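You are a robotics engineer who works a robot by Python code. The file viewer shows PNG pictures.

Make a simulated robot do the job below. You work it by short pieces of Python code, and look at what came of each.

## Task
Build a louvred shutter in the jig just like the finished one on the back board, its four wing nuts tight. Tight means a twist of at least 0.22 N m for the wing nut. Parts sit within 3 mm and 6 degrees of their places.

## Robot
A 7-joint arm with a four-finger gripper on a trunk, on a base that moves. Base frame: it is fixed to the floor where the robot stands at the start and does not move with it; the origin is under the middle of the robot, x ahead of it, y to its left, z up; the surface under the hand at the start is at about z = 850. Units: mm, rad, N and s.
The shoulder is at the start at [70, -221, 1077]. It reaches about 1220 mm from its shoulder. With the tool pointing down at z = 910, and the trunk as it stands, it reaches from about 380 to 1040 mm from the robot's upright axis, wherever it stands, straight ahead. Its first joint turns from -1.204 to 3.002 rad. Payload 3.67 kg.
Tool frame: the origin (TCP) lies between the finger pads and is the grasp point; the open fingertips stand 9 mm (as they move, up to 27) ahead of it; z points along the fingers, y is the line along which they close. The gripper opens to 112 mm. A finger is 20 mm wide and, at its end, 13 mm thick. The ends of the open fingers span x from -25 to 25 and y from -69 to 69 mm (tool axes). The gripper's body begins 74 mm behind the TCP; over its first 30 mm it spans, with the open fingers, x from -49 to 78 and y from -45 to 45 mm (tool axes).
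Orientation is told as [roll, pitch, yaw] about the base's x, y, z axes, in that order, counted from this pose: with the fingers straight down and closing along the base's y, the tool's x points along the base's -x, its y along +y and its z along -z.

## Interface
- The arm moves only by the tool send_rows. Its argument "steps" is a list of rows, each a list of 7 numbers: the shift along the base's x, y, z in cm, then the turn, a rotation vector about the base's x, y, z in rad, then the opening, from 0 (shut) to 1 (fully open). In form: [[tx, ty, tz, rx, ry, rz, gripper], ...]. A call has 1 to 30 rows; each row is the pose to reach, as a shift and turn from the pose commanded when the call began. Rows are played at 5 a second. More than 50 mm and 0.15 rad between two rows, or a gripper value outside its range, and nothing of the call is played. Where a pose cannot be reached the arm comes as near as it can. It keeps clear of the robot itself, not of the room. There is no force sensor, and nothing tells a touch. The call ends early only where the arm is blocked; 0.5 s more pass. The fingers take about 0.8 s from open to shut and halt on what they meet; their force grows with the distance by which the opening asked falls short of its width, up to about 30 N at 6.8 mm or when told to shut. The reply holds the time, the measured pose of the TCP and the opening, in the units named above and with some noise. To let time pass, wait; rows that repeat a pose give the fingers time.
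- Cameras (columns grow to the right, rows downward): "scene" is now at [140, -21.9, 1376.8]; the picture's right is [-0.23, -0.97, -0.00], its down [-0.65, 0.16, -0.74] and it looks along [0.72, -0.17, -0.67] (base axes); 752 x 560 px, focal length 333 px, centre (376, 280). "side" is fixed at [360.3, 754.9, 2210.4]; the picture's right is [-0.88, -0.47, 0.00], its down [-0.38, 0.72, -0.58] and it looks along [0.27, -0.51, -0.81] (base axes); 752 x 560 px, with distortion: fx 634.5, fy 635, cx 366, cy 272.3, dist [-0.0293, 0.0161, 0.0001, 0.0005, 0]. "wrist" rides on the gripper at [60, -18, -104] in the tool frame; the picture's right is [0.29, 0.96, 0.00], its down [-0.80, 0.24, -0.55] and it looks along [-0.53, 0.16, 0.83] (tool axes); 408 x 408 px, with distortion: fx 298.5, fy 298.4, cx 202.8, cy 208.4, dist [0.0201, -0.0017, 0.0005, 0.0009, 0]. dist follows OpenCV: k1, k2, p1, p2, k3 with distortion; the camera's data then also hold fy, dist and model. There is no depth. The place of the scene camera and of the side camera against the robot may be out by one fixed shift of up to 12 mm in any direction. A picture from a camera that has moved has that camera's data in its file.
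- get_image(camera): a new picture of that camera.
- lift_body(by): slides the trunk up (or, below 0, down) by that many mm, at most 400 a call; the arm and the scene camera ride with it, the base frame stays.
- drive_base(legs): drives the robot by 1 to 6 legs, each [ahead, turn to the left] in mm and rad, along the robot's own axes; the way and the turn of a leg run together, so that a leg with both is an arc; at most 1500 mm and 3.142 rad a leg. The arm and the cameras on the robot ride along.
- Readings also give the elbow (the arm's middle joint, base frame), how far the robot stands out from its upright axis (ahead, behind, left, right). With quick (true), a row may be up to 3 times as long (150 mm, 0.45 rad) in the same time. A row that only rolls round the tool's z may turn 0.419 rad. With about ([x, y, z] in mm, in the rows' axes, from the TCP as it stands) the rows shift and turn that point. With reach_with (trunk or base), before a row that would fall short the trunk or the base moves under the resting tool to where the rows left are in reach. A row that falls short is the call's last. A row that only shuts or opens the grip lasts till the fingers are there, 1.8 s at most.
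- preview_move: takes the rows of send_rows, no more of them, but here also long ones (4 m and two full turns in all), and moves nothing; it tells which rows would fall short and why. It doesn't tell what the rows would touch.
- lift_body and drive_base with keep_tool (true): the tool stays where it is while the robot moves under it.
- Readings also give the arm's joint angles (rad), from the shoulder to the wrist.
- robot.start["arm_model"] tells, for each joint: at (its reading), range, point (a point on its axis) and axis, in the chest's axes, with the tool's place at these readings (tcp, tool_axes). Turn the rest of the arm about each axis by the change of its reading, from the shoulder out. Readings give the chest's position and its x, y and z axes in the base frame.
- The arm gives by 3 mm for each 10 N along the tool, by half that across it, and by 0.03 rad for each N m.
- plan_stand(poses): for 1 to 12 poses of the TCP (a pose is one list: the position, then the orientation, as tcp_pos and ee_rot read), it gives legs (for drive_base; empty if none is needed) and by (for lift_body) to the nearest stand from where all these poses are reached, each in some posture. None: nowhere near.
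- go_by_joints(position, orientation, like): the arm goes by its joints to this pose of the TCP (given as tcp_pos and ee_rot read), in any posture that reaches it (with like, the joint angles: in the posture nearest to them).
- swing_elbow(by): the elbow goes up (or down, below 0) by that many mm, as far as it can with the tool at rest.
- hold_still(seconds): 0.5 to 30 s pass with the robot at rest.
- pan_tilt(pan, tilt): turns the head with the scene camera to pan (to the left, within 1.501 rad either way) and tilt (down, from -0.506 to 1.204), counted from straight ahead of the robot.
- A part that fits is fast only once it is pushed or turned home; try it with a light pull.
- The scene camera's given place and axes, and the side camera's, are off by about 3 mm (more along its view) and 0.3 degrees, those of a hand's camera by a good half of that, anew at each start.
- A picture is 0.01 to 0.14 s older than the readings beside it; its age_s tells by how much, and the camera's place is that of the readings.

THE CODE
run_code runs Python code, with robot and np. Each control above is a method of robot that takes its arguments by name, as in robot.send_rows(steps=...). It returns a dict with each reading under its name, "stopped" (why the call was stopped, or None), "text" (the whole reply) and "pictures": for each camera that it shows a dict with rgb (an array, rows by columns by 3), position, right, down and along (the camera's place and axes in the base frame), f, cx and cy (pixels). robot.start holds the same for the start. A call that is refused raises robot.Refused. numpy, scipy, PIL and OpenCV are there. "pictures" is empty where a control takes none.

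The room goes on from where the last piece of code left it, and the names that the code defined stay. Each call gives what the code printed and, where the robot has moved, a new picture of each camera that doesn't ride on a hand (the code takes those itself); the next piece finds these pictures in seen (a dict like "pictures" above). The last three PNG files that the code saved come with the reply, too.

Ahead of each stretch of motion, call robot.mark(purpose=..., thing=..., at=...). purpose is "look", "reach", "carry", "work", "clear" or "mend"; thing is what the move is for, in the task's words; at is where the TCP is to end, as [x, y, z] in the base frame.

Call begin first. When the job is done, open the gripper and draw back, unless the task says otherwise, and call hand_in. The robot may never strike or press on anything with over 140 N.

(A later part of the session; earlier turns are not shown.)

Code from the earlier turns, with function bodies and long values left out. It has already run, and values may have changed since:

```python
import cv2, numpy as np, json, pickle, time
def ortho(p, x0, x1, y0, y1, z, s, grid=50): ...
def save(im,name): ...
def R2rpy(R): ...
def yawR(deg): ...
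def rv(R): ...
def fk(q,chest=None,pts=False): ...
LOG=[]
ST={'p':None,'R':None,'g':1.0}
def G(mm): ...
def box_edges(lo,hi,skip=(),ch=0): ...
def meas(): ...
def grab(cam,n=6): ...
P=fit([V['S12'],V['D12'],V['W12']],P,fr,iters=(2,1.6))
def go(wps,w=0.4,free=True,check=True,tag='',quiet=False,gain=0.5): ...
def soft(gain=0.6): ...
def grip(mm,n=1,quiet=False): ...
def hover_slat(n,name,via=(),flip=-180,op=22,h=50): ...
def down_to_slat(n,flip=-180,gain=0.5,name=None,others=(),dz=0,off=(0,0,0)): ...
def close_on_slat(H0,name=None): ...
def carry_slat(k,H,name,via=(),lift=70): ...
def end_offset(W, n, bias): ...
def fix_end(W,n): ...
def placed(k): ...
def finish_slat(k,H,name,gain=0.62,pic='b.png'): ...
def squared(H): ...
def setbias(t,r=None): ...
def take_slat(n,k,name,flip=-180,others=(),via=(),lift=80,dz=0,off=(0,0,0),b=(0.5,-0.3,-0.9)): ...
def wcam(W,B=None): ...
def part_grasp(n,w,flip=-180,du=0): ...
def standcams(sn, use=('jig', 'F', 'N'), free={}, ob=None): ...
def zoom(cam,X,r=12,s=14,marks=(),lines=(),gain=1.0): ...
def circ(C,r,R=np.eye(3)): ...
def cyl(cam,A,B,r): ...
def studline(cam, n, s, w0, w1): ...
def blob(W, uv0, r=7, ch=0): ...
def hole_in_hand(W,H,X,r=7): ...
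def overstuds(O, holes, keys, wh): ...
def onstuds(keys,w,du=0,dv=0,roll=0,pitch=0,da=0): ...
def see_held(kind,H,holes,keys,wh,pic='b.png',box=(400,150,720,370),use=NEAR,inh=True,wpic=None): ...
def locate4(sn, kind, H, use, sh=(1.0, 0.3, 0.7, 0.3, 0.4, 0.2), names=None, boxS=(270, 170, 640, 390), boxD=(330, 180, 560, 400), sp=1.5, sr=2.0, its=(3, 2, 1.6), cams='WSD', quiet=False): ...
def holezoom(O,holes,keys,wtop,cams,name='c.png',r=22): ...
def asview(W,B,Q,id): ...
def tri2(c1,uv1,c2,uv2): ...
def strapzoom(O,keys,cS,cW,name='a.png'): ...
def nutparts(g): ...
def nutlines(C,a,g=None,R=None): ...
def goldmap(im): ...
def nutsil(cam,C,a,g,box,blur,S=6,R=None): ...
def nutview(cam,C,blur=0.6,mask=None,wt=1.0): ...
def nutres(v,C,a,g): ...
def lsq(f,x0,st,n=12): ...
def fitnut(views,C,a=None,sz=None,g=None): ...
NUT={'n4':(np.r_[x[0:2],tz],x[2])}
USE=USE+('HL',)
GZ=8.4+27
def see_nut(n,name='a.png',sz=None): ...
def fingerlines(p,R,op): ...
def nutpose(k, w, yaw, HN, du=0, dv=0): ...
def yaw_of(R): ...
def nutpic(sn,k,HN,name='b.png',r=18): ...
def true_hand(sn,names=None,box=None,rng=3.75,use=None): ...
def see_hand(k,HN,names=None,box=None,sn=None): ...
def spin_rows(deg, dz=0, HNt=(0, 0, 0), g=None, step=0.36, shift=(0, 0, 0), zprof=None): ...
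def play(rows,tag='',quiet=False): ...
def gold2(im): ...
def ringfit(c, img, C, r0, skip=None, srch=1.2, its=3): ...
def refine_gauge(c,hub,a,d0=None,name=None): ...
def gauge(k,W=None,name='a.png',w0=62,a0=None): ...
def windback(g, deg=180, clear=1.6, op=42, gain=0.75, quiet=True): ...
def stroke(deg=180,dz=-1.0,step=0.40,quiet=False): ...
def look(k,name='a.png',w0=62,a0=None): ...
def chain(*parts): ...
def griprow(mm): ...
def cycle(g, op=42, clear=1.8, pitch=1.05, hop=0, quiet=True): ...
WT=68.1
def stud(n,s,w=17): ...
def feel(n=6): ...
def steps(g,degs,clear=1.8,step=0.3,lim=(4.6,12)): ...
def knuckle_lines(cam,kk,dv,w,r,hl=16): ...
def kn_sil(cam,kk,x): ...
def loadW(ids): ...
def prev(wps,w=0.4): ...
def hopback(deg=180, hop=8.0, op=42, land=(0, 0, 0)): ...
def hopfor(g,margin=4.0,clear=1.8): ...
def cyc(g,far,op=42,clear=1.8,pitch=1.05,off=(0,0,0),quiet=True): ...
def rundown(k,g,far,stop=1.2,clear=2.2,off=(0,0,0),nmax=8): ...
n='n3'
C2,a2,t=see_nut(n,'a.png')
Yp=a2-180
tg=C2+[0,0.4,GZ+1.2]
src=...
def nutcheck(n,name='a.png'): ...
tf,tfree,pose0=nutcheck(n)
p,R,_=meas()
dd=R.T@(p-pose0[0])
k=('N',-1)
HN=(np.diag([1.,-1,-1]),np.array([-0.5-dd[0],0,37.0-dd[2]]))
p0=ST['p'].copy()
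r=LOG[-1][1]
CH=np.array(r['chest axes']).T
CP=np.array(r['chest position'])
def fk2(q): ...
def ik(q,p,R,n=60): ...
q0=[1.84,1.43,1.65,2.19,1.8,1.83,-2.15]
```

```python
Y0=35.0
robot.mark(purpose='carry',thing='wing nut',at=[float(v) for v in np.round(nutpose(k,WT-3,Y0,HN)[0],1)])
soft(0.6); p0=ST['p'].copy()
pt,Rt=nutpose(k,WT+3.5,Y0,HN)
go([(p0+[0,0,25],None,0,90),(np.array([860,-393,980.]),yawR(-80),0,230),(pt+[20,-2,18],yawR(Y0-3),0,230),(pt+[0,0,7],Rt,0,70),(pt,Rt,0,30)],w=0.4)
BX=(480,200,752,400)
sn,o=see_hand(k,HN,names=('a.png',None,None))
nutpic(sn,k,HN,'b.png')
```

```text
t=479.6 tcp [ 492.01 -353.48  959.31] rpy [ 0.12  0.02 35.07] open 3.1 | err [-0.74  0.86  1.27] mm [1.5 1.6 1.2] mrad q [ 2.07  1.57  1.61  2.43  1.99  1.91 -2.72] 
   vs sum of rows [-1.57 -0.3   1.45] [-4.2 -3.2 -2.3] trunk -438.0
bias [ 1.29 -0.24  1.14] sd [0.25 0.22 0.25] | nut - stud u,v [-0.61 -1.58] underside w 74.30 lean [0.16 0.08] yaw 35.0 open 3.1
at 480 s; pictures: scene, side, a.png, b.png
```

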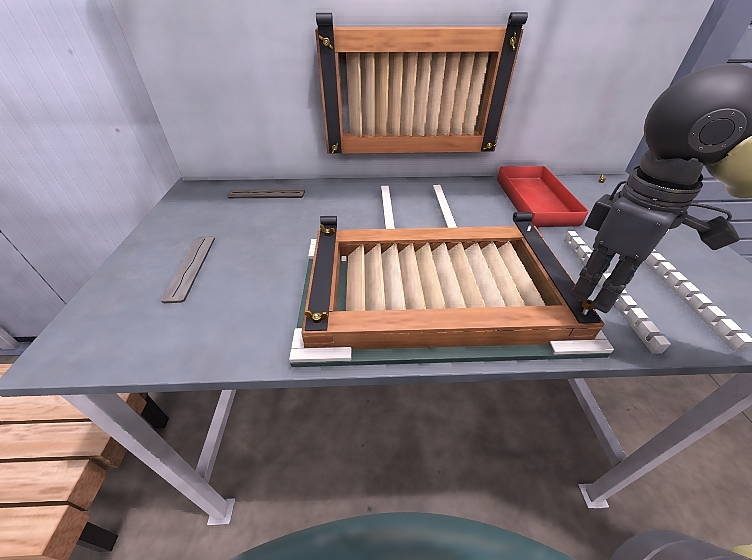

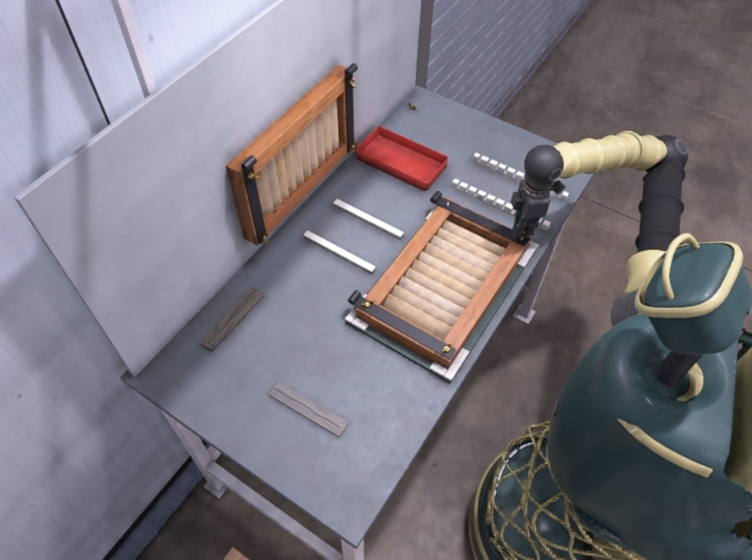

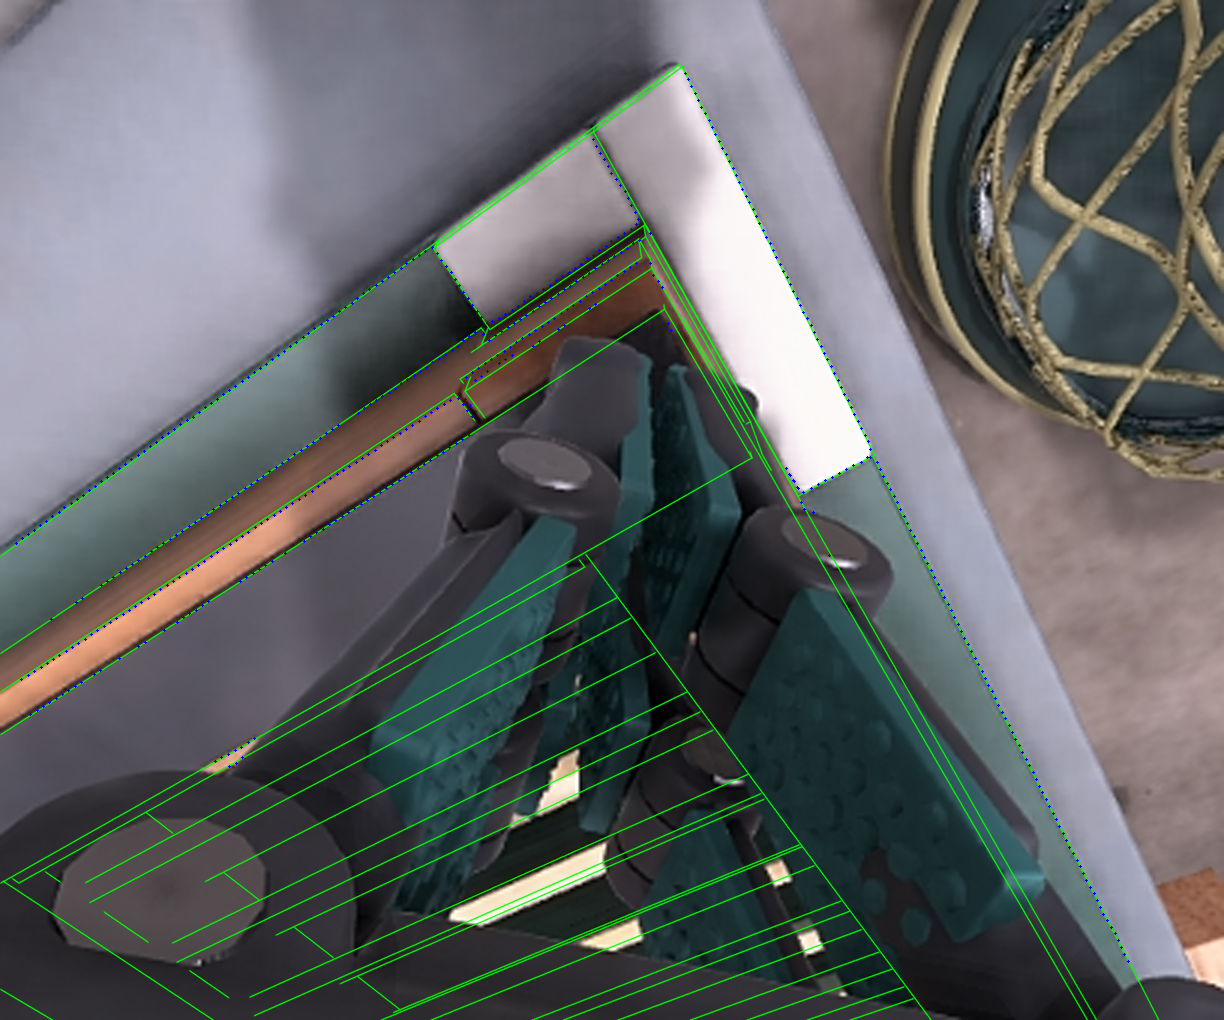

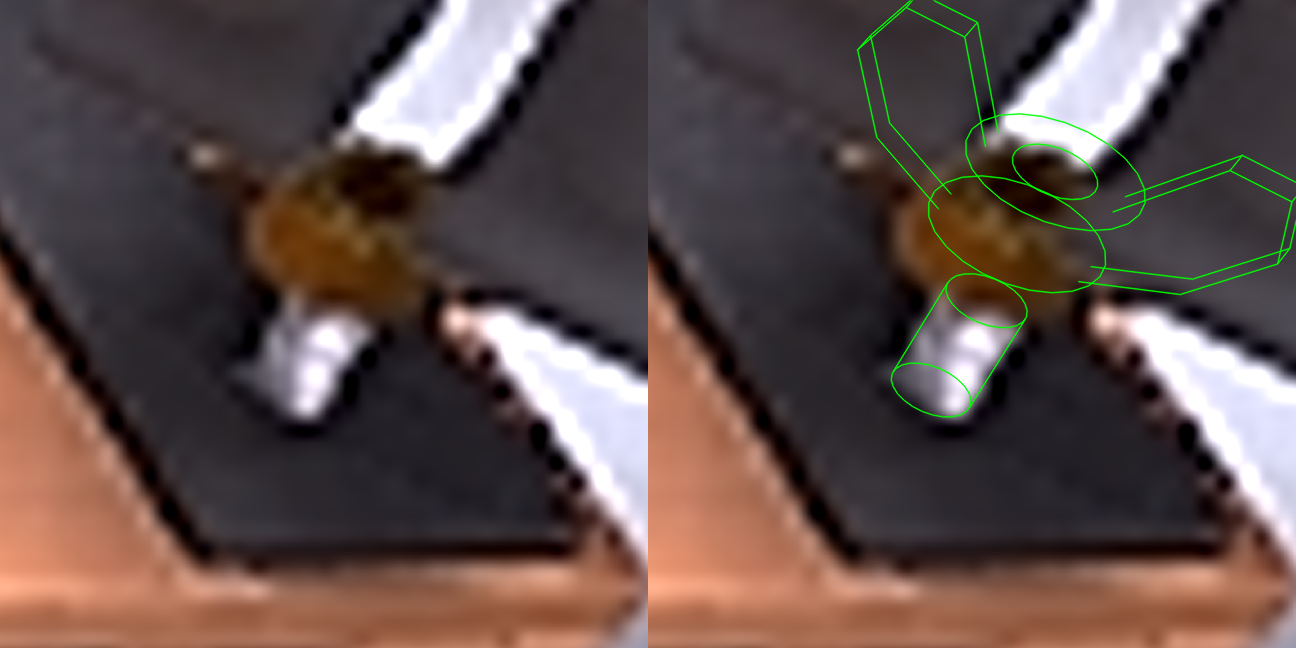

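```python
def fingerlines(p,R,op=3.0,z=27):
    L=[]
    for sx in(-1,1):
        for sy in(-1,1):
            q=np.array([[5*sx,sy*op/2,z],[25*sx,sy*op/2,z],[25*sx,sy*(op/2+13),z],[5*sx,sy*(op/2+13),z],[5*sx,sy*op/2,z]]); L.append(p+q@R.T)
            for j in (0,1,2,3): L.append(p+np.array([q[j],q[j]-[0,0,22]])@R.T)
    return L
sn['S']=grab('scene',10); sn['D']=grab('side',10)
cS,cD,_=standcams(sn,use=USE); p,R,_=meas(); X=stud(*k,62)
L=fingerlines(p,R)+cyl(cS,stud(*k,46),stud(*k,56.3),3)
save(np.hstack([zoom(cS,X,r=32,s=11,gain=1.8),zoom(cS,X,r=32,s=11,gain=1.8,lines=L+nutlines(p+R@HN[1],yaw_of(R)))]),'a.png')
save(np.hstack([zoom(cD,X,r=22,s=16,gain=1.8),zoom(cD,X,r=22,s=16,gain=1.8,lines=L+nutlines(p+R@HN[1],yaw_of(R)))]),'b.png')
```

```text
at 480 s; pictures: a.png, b.png
```

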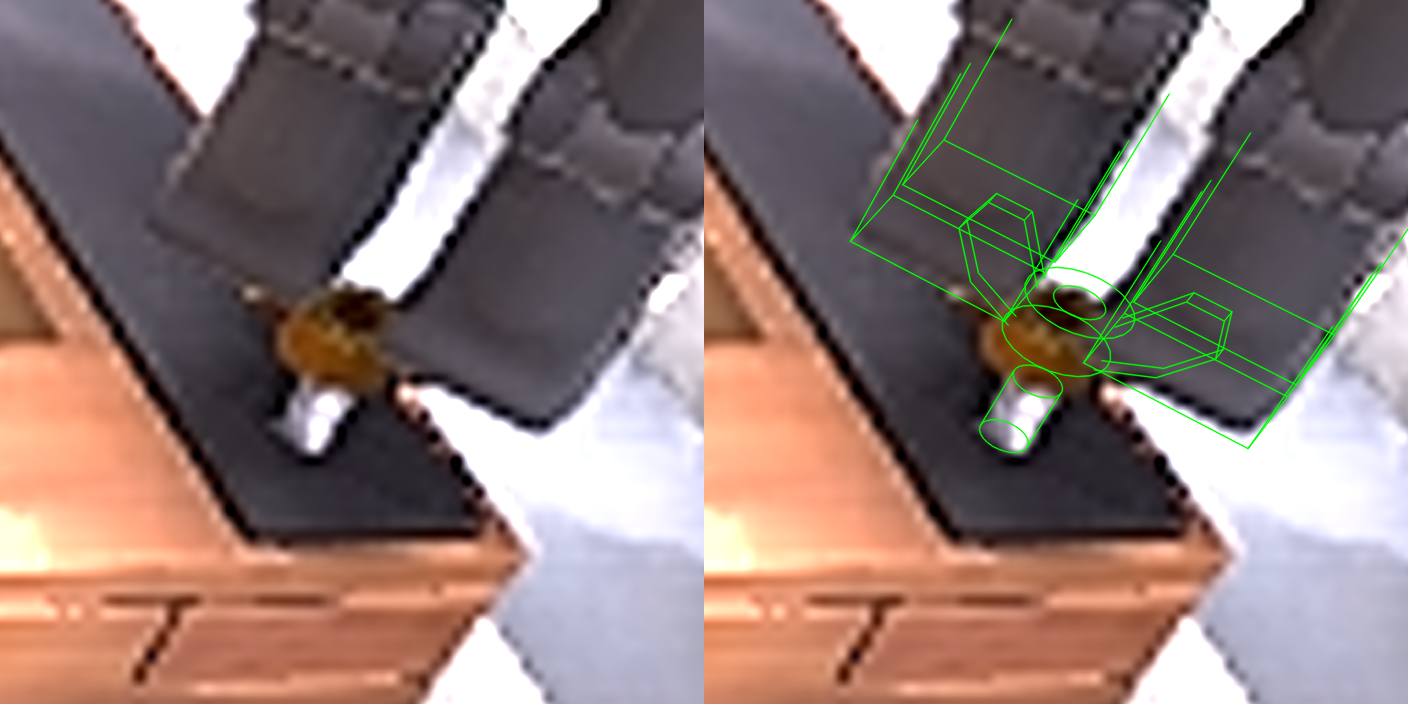

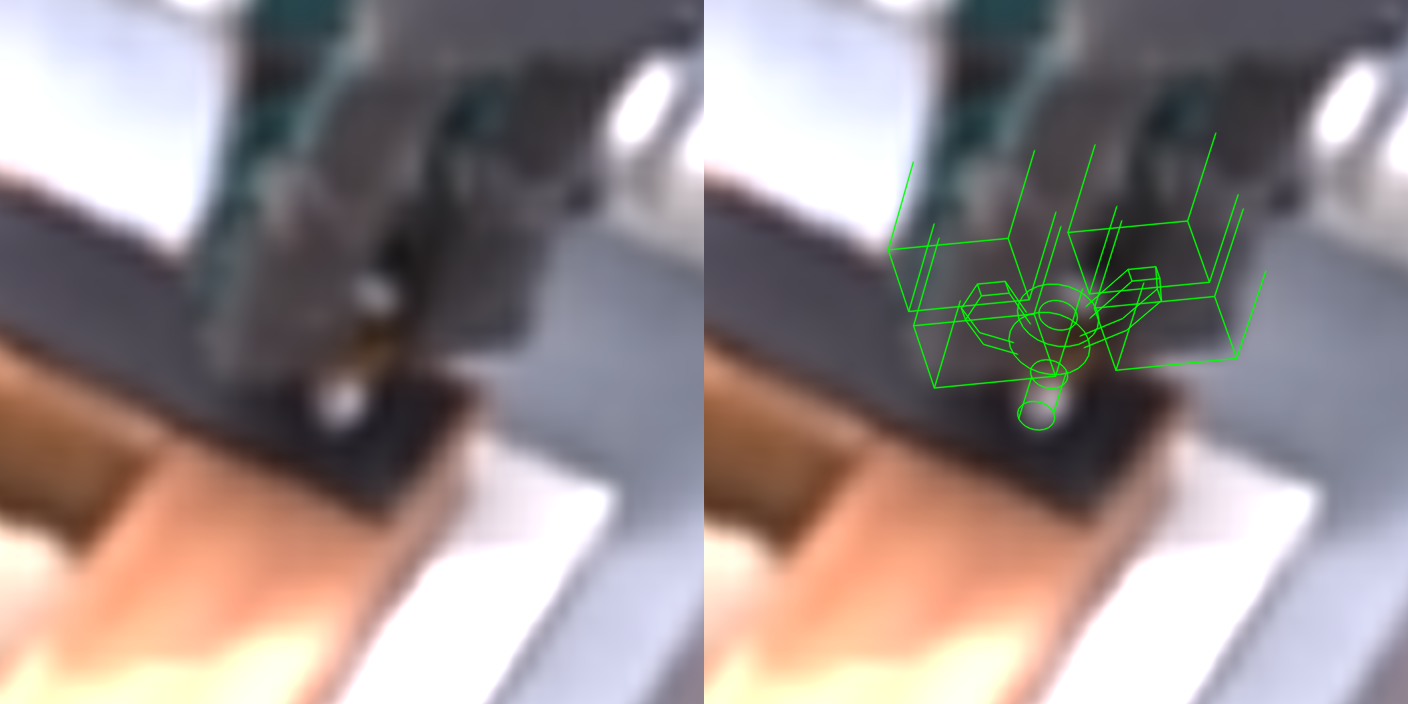

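```python
HN=(HN[0],np.array([0.1,0,38.8]))
soft(0.8)
pt,Rt=nutpose(k,WT+1.8,Y0,HN)
print(np.round(pt-ST['p'],2))
go([(pt,Rt,0,15)],w=0.2,free=False)
sn,o=see_hand(k,HN)
nutpic(sn,k,HN,'b.png')
```

```text
[-1.13  0.78 -2.1 ]
t=480.1 tcp [ 494.78 -355.62  957.81] rpy [ 0.12 -0.12 34.83] open 3.1 | err [ 1.92 -1.35 -0.3 ] mm [ 3.  -0.5 -3. ] mrad q [ 2.07  1.57  1.6   2.44  1.99  1.91 -2.72] 
   vs sum of rows [ 0.04 -1.47  0.61] [-1.8 -3.9 -5.2] trunk -438.0
bias [-0.38  1.03  1.15] sd [0.25 0.22 0.24] | nut - stud u,v [ 0.04 -0.24] underside w 69.61 lean [0.15 0.01] yaw 34.9 open 3.1
at 480 s; pictures: scene, side, b.png
```

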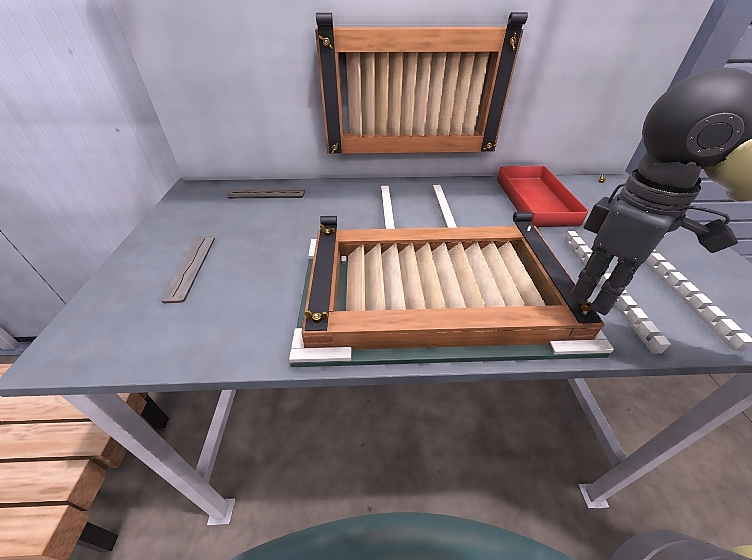

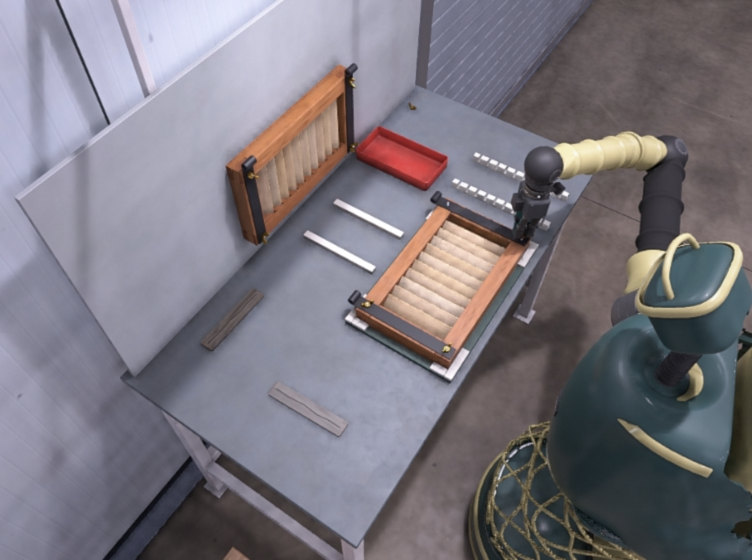

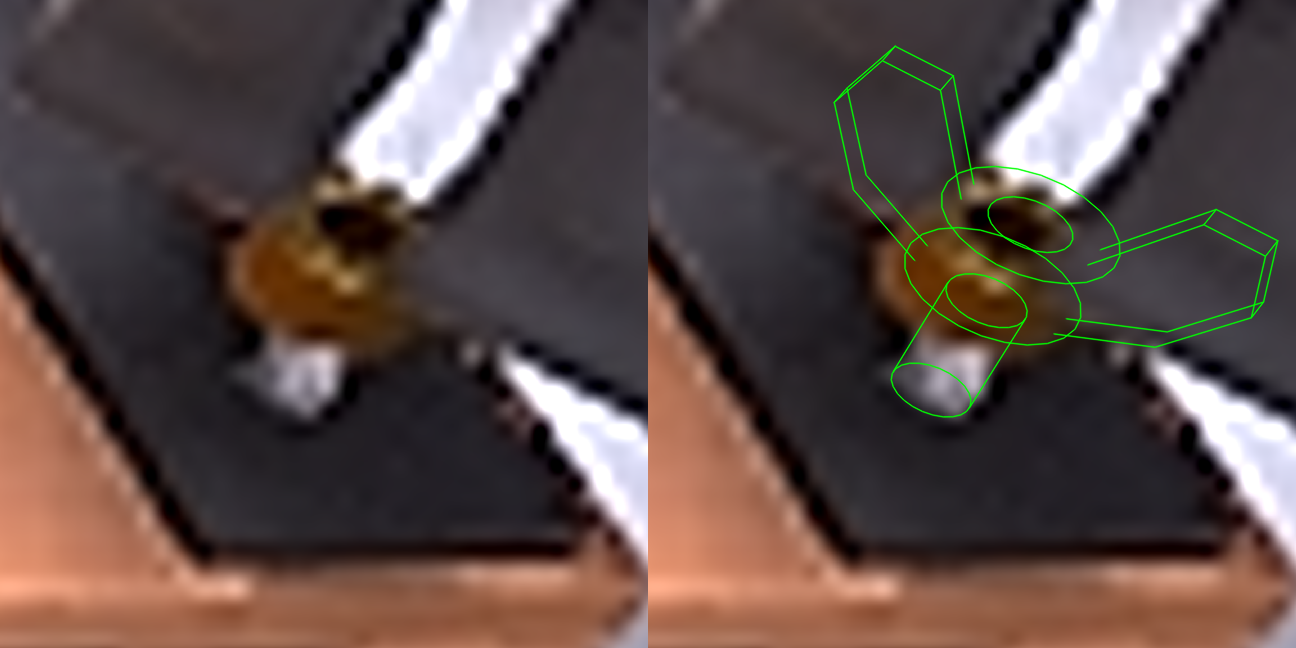

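```python
HN=(HN[0],np.array([-0.9,0,39.0]))
lat=np.array([-1.0,-0.55,0]); dn=np.array([0,0,-4.2])
play(np.array([np.r_[(lat*a+dn*f)/10,0,0,0,0] for a,f in ((1,0.1),(1,0.45),(1,0.8),(1,1.0))]))
sn,o=see_hand(k,HN)
nutpic(sn,k,HN,'b.png')
```

```text
t=481.2 tcp [ 492.38 -354.77  953.58] rpy [-0.09 -0.12 35.03] open 3.1 | err [ 0.51  0.04 -0.33] mm [-0.  -2.5  0.5] mrad q [ 2.06  1.58  1.6   2.44  1.98  1.9  -2.72] 
bias [-0.88  0.72  1.06] sd [0.27 0.23 0.26] | nut - stud u,v [-0.21  0.06] underside w 65.09 lean [ 0.08 -0.12] yaw 35.0 open 3.1
at 481 s; pictures: scene, side, b.png
```

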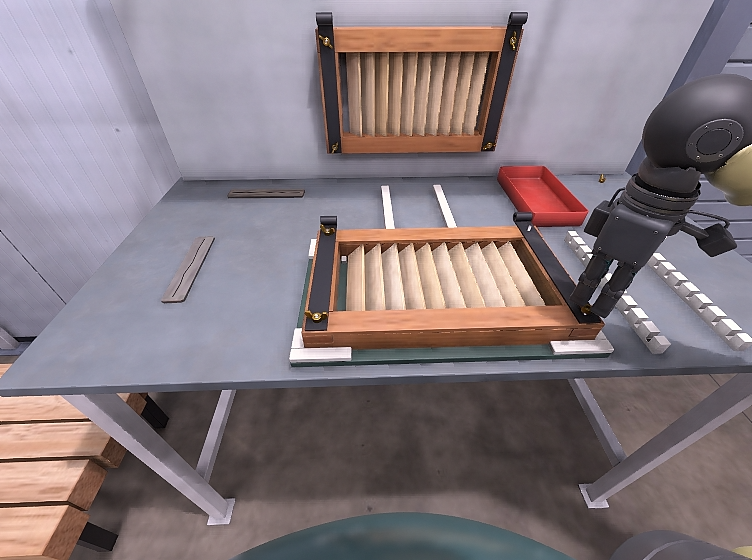

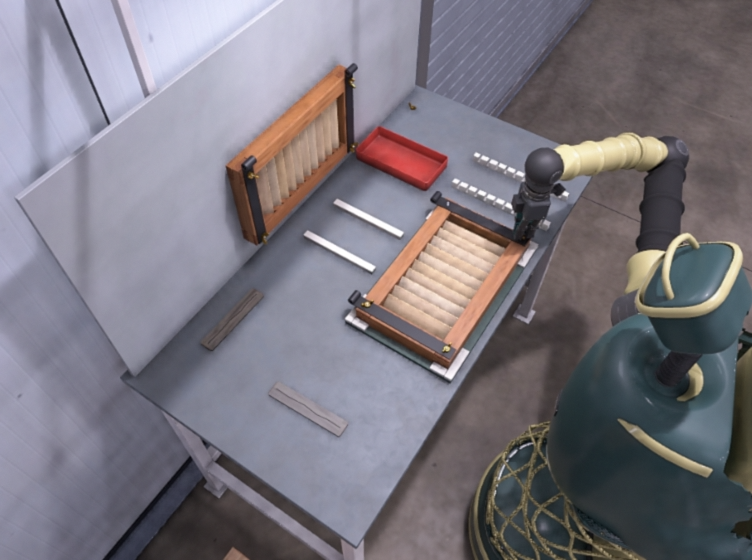

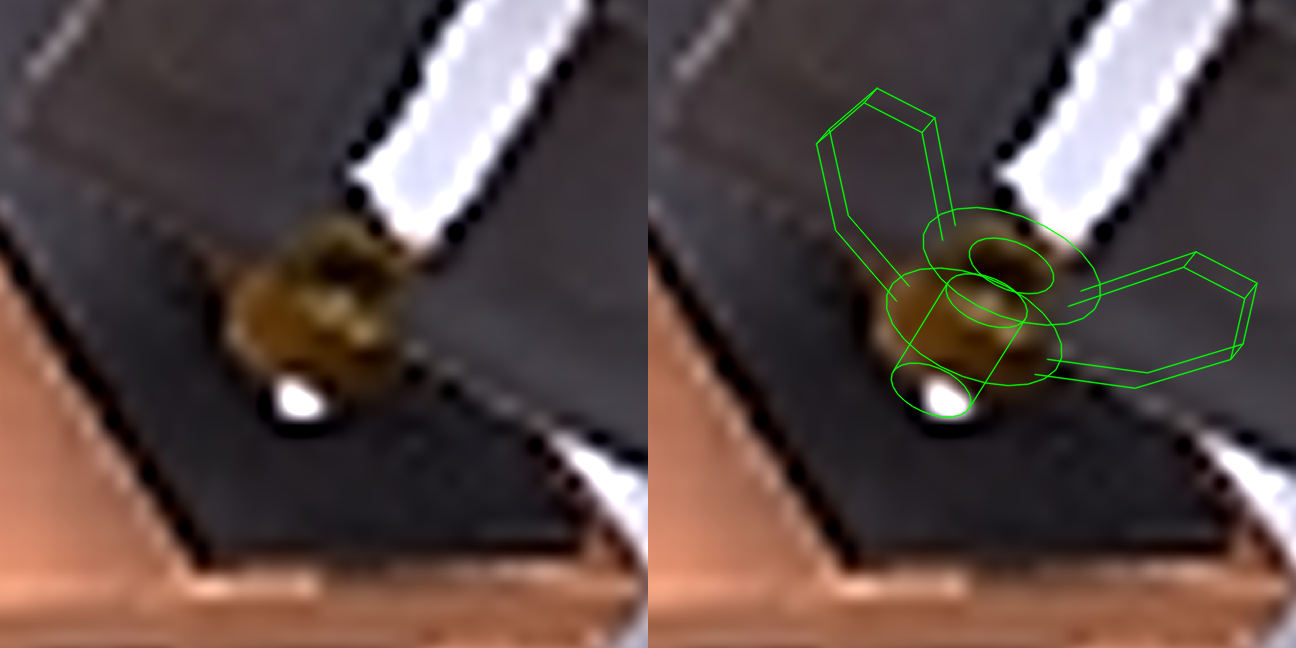

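```python
robot.mark(purpose='work',thing='wing nut',at=[float(v) for v in np.round(stud(*k,56.3)+[0,0,27],1)])
rows=chain(spin_rows(-250,dz=-1.1,HNt=HN[1],step=0.32,shift=(0,0,-1.2)),griprow(42),spin_rows(180,g=G(42),step=0.41,shift=(0,0,-1.0)))
t_=robot.preview_move(steps=rows.tolist())['text']; print(len(rows),t_)
assert t_.startswith('every')
play(rows)
g=look(k,'a.png',w0=63); GD=[g['d']]
```

```text
25 every row is in reach
t=486.7 tcp [ 492.45 -354.52  949.67] rpy [  0.25   0.41 -34.83] open 41.8 | err [-0.89  0.3  -0.93] mm [7.6 3.4 3. ] mrad q [ 2.27  1.58  1.39  2.44  1.98  1.9  -1.5 ] 
tip -2.87 mm over the hub top (side -0.2 px, r 6.7 2.0) | wings 147.8, hand 145.3 | hub top in tool [-0.2 -0.2 28.7] cost 55
at 487 s; pictures: scene, side, a.png
```

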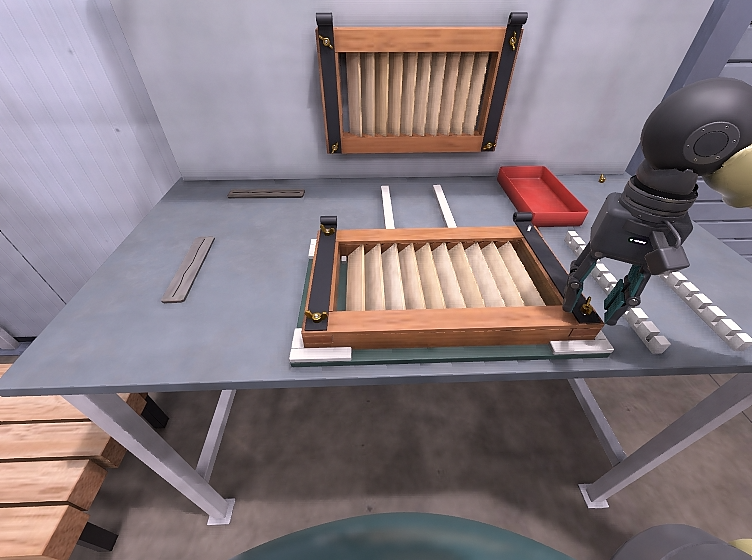

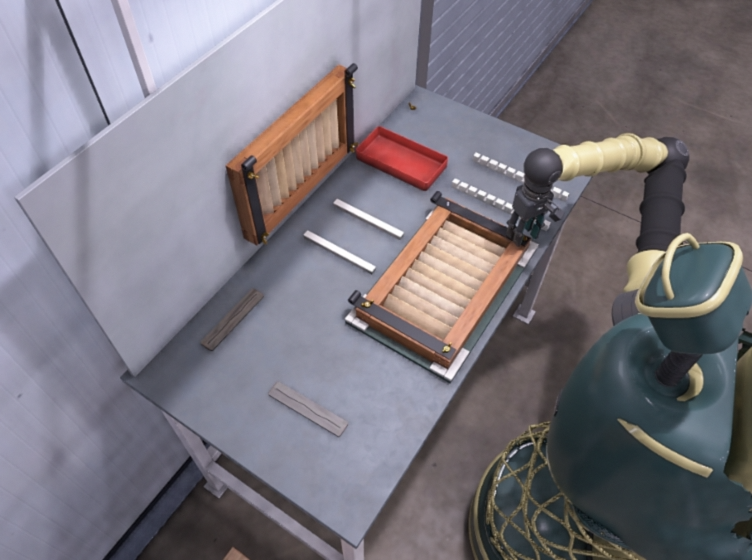

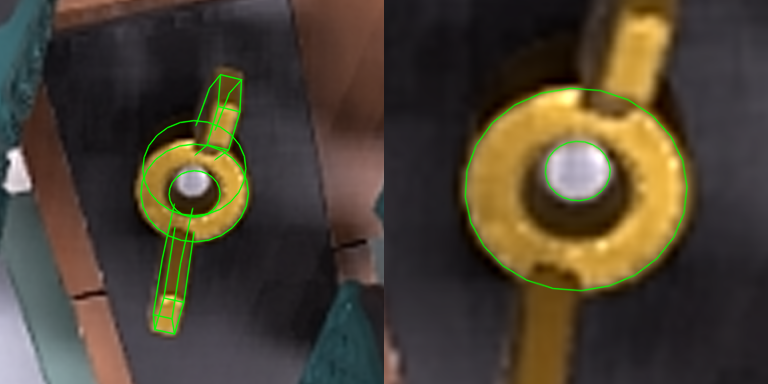

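```python
g=rundown(k,g,False,stop=1.3,clear=2.0,nmax=8)
print(np.round(GD,2),np.round(np.array(GD)-0.5*np.arange(len(GD)),2), LOG[-1][1]['time_s'], LOG[-1][1]['joint angles'])
save(g['pic'],'a.png')
```

```text
tip -2.42 mm over the hub top (side -0.2 px, r 6.7 2.0) | wings 150.9, hand 145.3 | hub top in tool [-0.4 -0.3 28.7] cost 52
tip -1.91 mm over the hub top (side -0.2 px, r 6.7 2.0) | wings 151.1, hand 145.5 | hub top in tool [-0.7 -0.3 30.1] cost 45
tip -1.55 mm over the hub top (side -0.2 px, r 6.7 2.1) | wings 148.1, hand 145.1 | hub top in tool [ 0.5  0.2 28.5] cost 49
tip -1.04 mm over the hub top (side -0.2 px, r 6.7 2.0) | wings 148.3, hand 145.6 | hub top in tool [ 0.1  0.  28.3] cost 65
tip -0.52 mm over the hub top (side -0.2 px, r 6.7 2.0) | wings 152.5, hand 145.2 | hub top in tool [-0.1 -0.2 28.7] cost 40
tip -0.08 mm over the hub top (side -0.3 px, r 6.7 2.1) | wings 148.6, hand 145.3 | hub top in tool [-0.7  0.7 28.7] cost 52
tip 0.50 mm over the hub top (side -0.2 px, r 6.7 2.0) | wings 147.7, hand 145.2 | hub top in tool [-1.1 -1.1 29.5] cost 49
tip 0.94 mm over the hub top (side -0.3 px, r 6.7 2.0) | wings 146.5, hand 145.4 | hub top in tool [ 0.6 -0.3 29.5] cost 52
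[-2.87 -2.42 -1.91 -1.55 -1.04 -0.52 -0.08  0.5   0.94] [-2.87 -2.92 -2.91 -3.05 -3.04 -3.02 -3.08 -3.   -3.06] 527.6 [2.709, 1.585, 0.939, 2.442, 1.969, 1.897, -1.506]
at 528 s; pictures: scene, side, a.png
```

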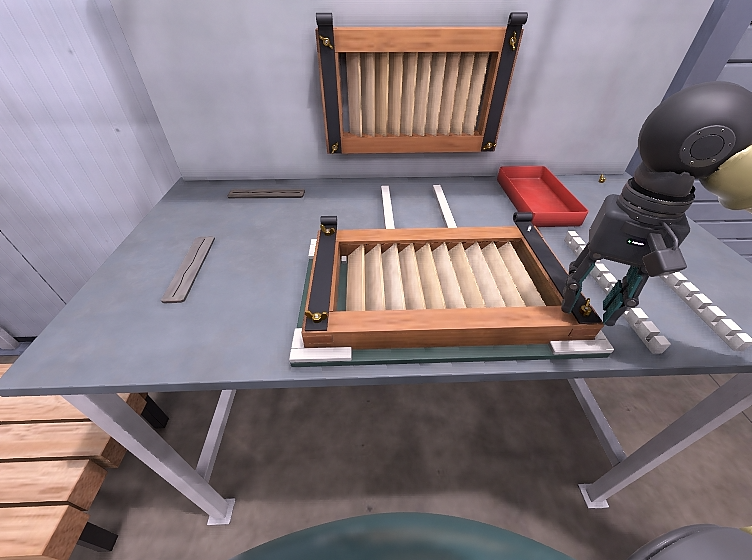

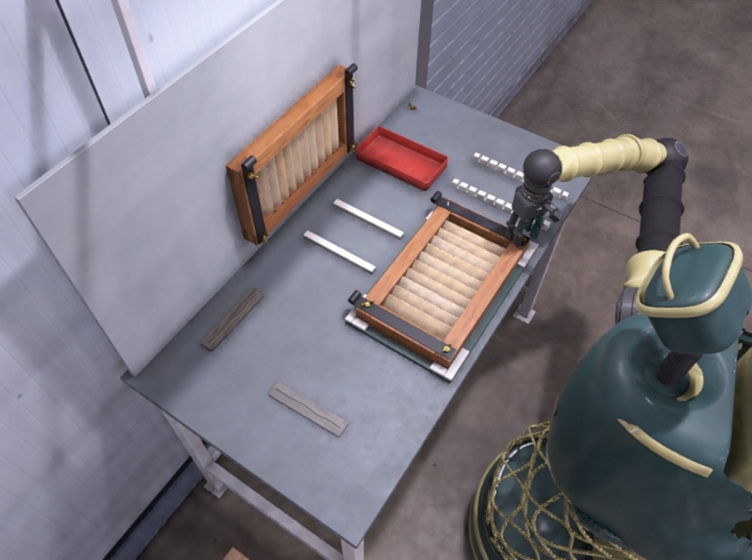

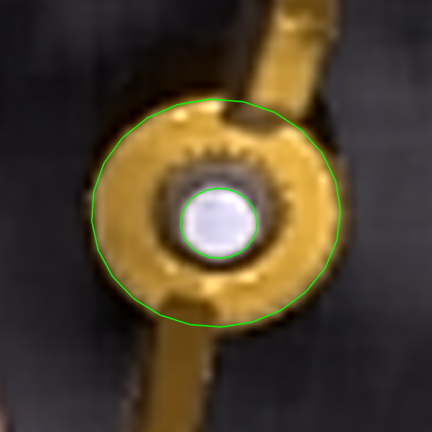

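```python
done,hit=steps(g,[125,55],clear=2.0,step=0.40,lim=(4.6,14))
print(done,hit)
if not hit:
    play(chain(griprow(42),spin_rows(180,g=G(42),step=0.41)))
    g=look(k,'a.png',w0=60.9-g['d']-0.5); GD.append(g['d'])
```

```text
shut: lag 3.4 open 3.3
  125 deg: lag 1.2 mrad, open 3.3, q7 0.681
  180 deg: lag 10.8 mrad, open 3.7, q7 1.634
180 False
t=534.3 tcp [ 493.1  -353.25  945.56] rpy [ -0.04   0.16 -34.42] open 42.3 | err [-0.35  2.51 -0.47] mm [ 1.   2.7 10.1] mrad q [ 2.72  1.59  0.93  2.44  1.97  1.9  -1.51] 
tip 1.45 mm over the hub top (side -0.3 px, r 6.7 2.1) | wings 145.8, hand 145.5 | hub top in tool [-0.4  0.4 29.3] cost 55
at 534 s; pictures: scene, side, a.png
```

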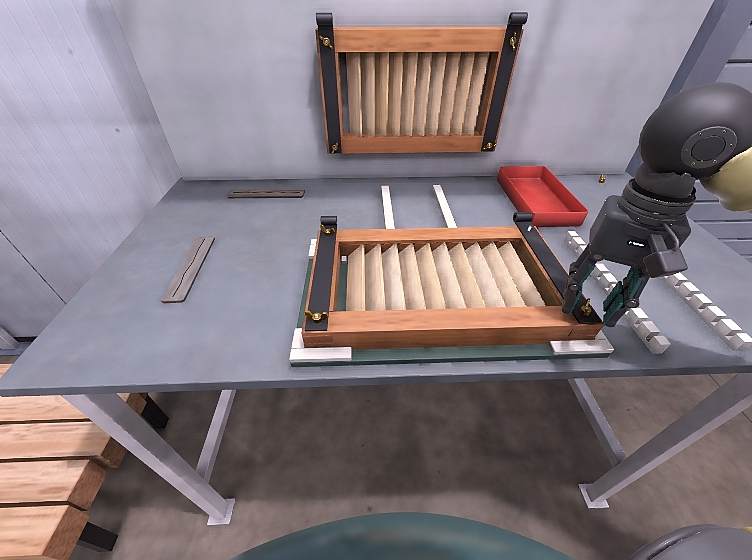

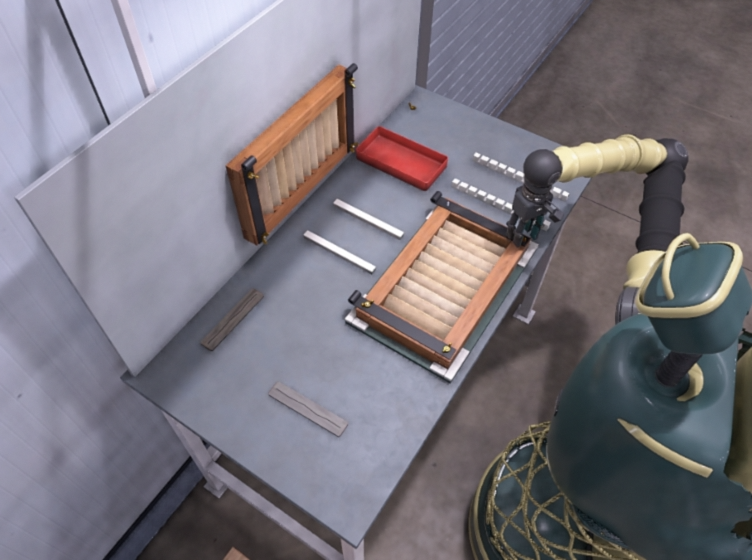

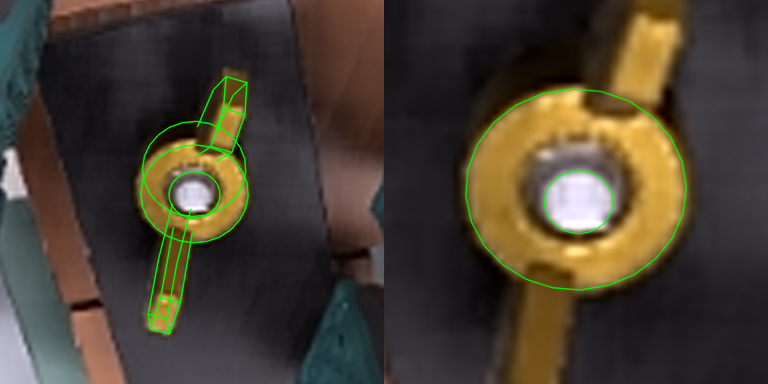

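```python
done,hit=steps(g,[45,28,28,28,28,28,28],clear=1.8,step=0.3,lim=(5.0,20))
print(done,hit,yaw_of(ST['R']))
W=grab('wrist',4); save(cv2.resize(W['rgb'],(816,816),interpolation=cv2.INTER_CUBIC),'a.png')
```

```text
shut: lag 4.4 open 3.0
  45 deg: lag 11.8 mrad, open 3.7, q7 -0.728
  73 deg: lag 10.5 mrad, open 3.7, q7 -0.237
  101 deg: lag 6.7 mrad, open 3.7, q7 0.255
  129 deg: lag 27.2 mrad, open 17.4, q7 0.723
129 True -164.00000000000006
at 539 s; pictures: scene, side, a.png
```

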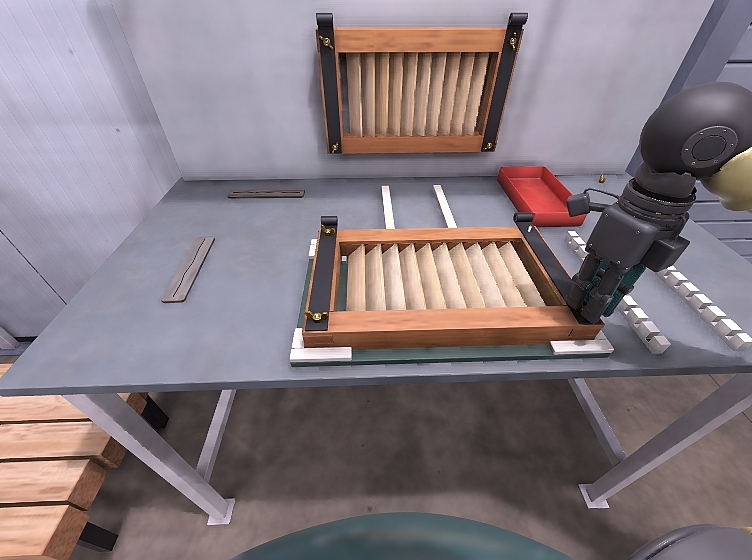

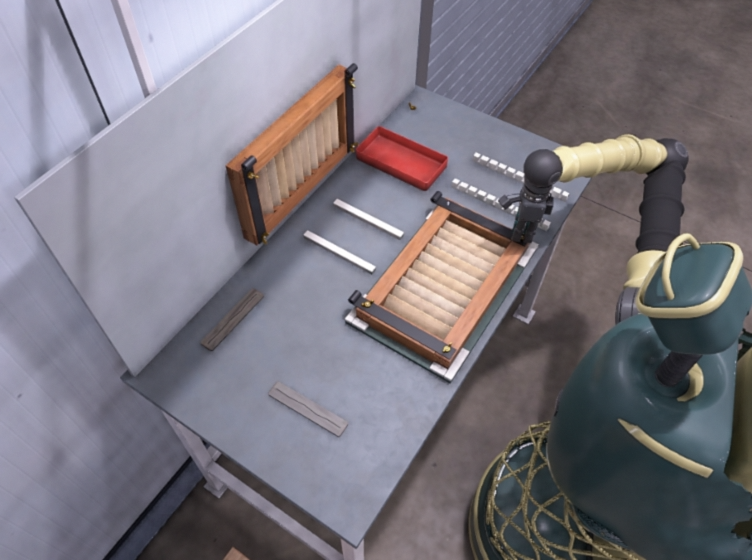

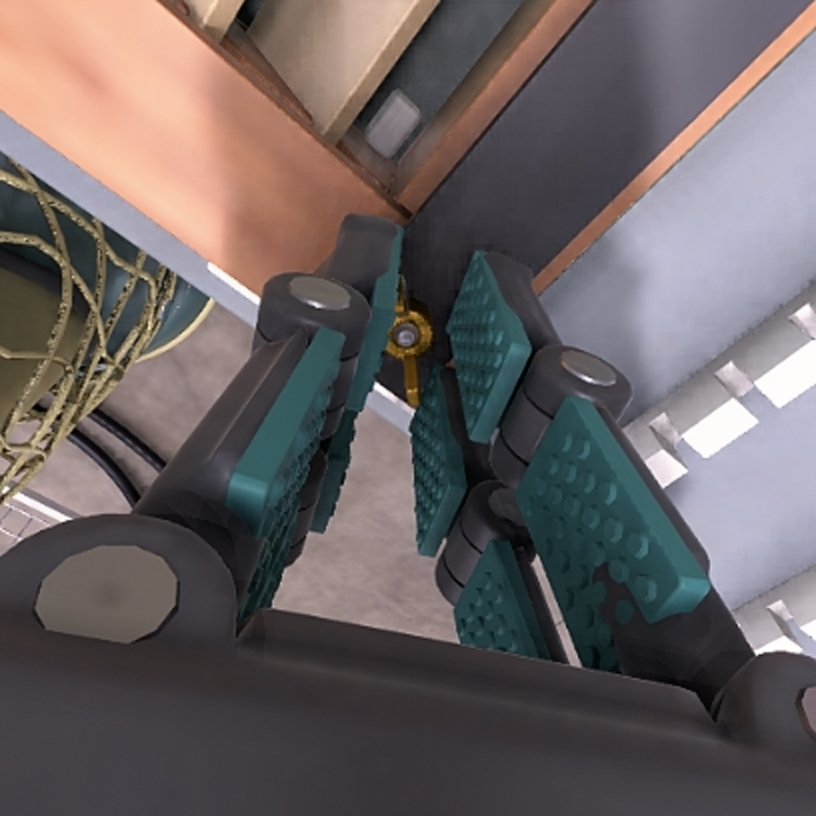

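```python
robot.mark(purpose='clear',thing='wing nut',at=[493,-354,975])
rows=np.array([[0,0,0,0,0,0,G(27)],[0,0,0.6,0,0,0.0,G(27)],[0,0,1.6,0,0,0.0,G(27)],[0,0,2.6,0,0,0.0,G(27)],[0,0,3.1,0,0,0.0,G(27)]])
play(rows)
g=look(k,'a.png',w0=59,a0=43); N3=dict(d=g['d'],a=g['a'])
sn=g['sn']; cS,cD,_=standcams(sn,use=USE)
save(ortho(cS,200,800,-900,500,P['tz'],0.9,100),'b.png')
C,a=NUT['n4']; print(C,a)
for Y in (a-180,a):
    e=R2rpy(yawR(Y)); poses=[list(C+[0,0,GZ])+list(e),list(C+[0,0,GZ+40])+list(e)]
    print(robot.plan_stand(poses=[[float(v) for v in q] for q in poses])['text'])
```

```text
t=540.4 tcp [ 494.38 -354.25  973.95] rpy [   0.17   -0.21 -163.92] open 26.6 | err [ 0.61  1.44 -2.4 ] mm [-3.9  2.8  1.5] mrad q [2.74 1.55 0.96 2.42 2.02 1.92 0.76] 
tip 1.79 mm over the hub top (side -0.3 px, r 6.4 2.1) | wings 43.4, hand 16.0 | hub top in tool [-0.9 -1.2 57.7] cost 24
[ 993.51 -753.17  849.41] 160.5875065318383
legs: [[0.0, -0.785], [212.1, 0.0], [0.0, 0.785]]
by: 0.0
legs: [[0.0, -0.785], [212.1, 0.0], [0.0, 0.785]]
by: 0.0
at 540 s; pictures: scene, side, a.png, b.png
```

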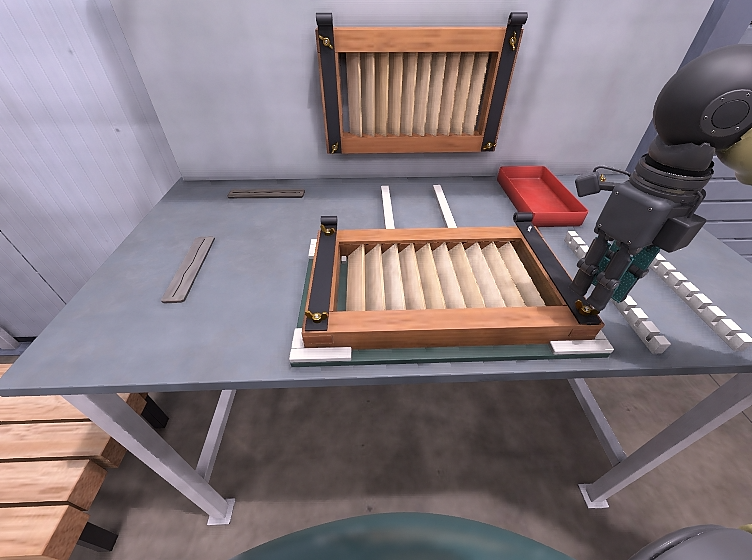

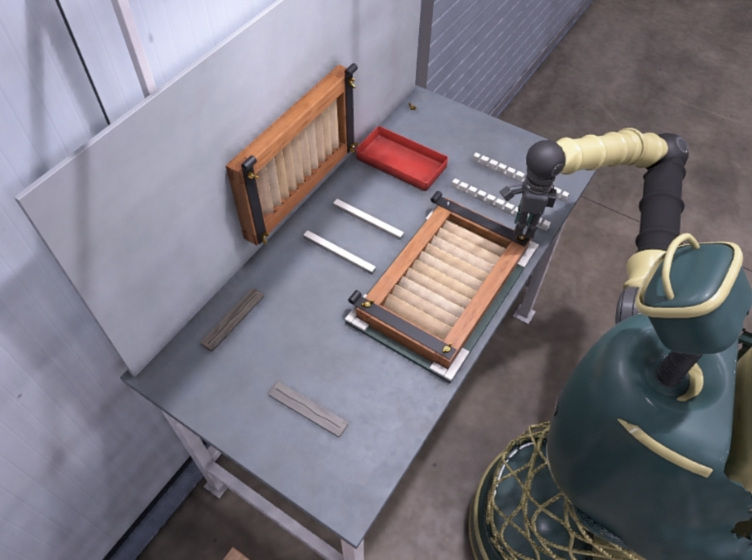

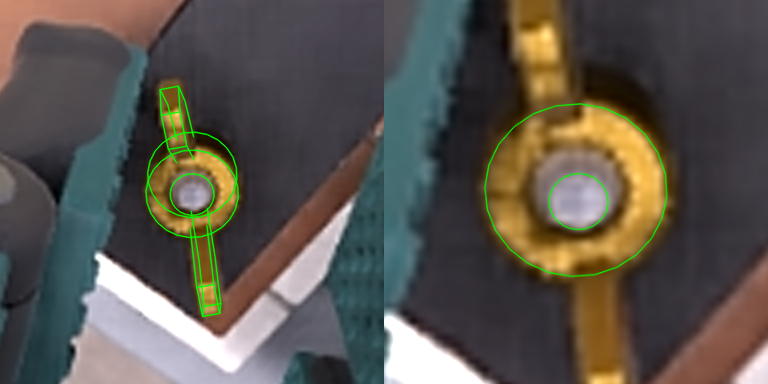

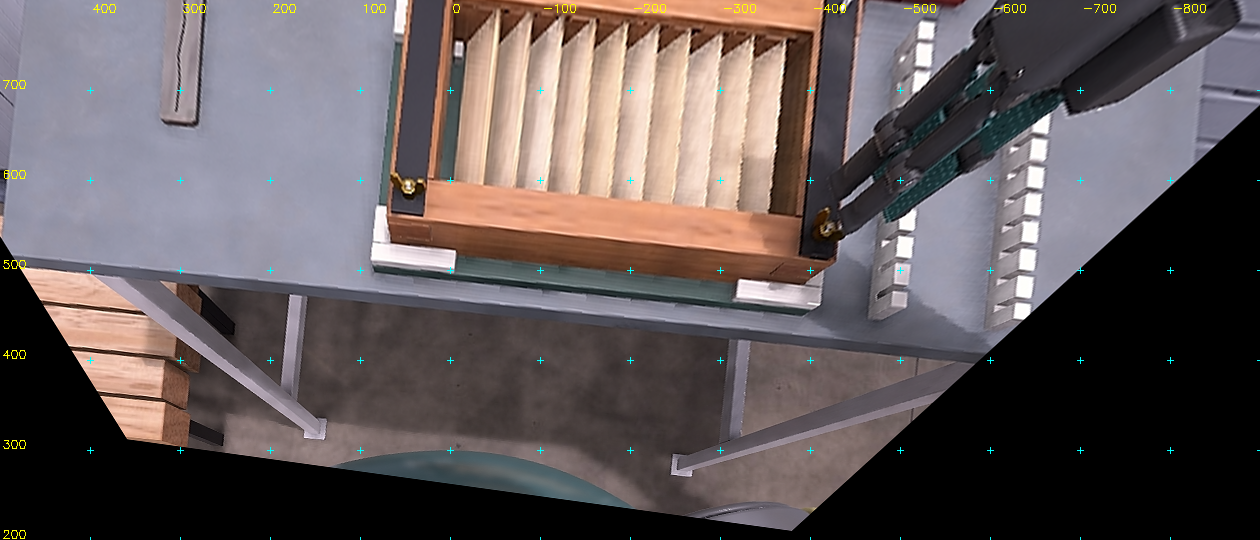

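```python
sn['S']=grab('scene',10); sn['D']=grab('side',10); cS,cD,_=standcams(sn,use=USE)
save(np.hstack([ortho(c_,900,1130,-950,-560,P['tz'],2.0,50) for c_ in (cS,cD)]),'a.png')
C,a=NUT['n4']
save(np.hstack([zoom(cS,C+[0,0,60],r=70,s=5,gain=1.2),zoom(cD,C+[0,0,60],r=70,s=5,gain=1.2)]),'b.png')
p,R,_=meas()
def boxlines(p,R,lo,hi): return [p+np.array([A,B])@R.T for A,B in box_edges(lo,hi)]
L=boxlines(p,R,(-49,-45,-104),(78,45,-74))+[p+np.array([[0,0,27],[0,0,-350]])@R.T]
_,_,pts=fk(LOG[-1][1]['joint angles'],chest=[0,0,0],pts=True); pts=CP+pts@CH.T; print(np.round(pts), np.round((pts-p)@R))
save(np.hstack([zoom(cS,p+[0,0,150],r=150,s=3,gain=1.4,lines=L),zoom(cD,p+[0,0,150],r=75,s=6,gain=1.4,lines=L)]),'c.png')
```

```text
[[ 144. -126.  992.]
 [ 153. -211.  992.]
 [ 170. -366.  994.]
 [ 240. -724. 1020.]
 [ 338. -621. 1087.]
 [ 494. -357. 1199.]
 [ 494. -357. 1144.]] [[-274. -317.  -18.]
 [-289. -233.  -17.]
 [-316.  -79.  -19.]
 [-348.  285.  -43.]
 [-225.  213. -111.]
 [  -3.    3. -226.]
 [  -3.    3. -171.]]
at 540 s; pictures: a.png, b.png, c.png
```

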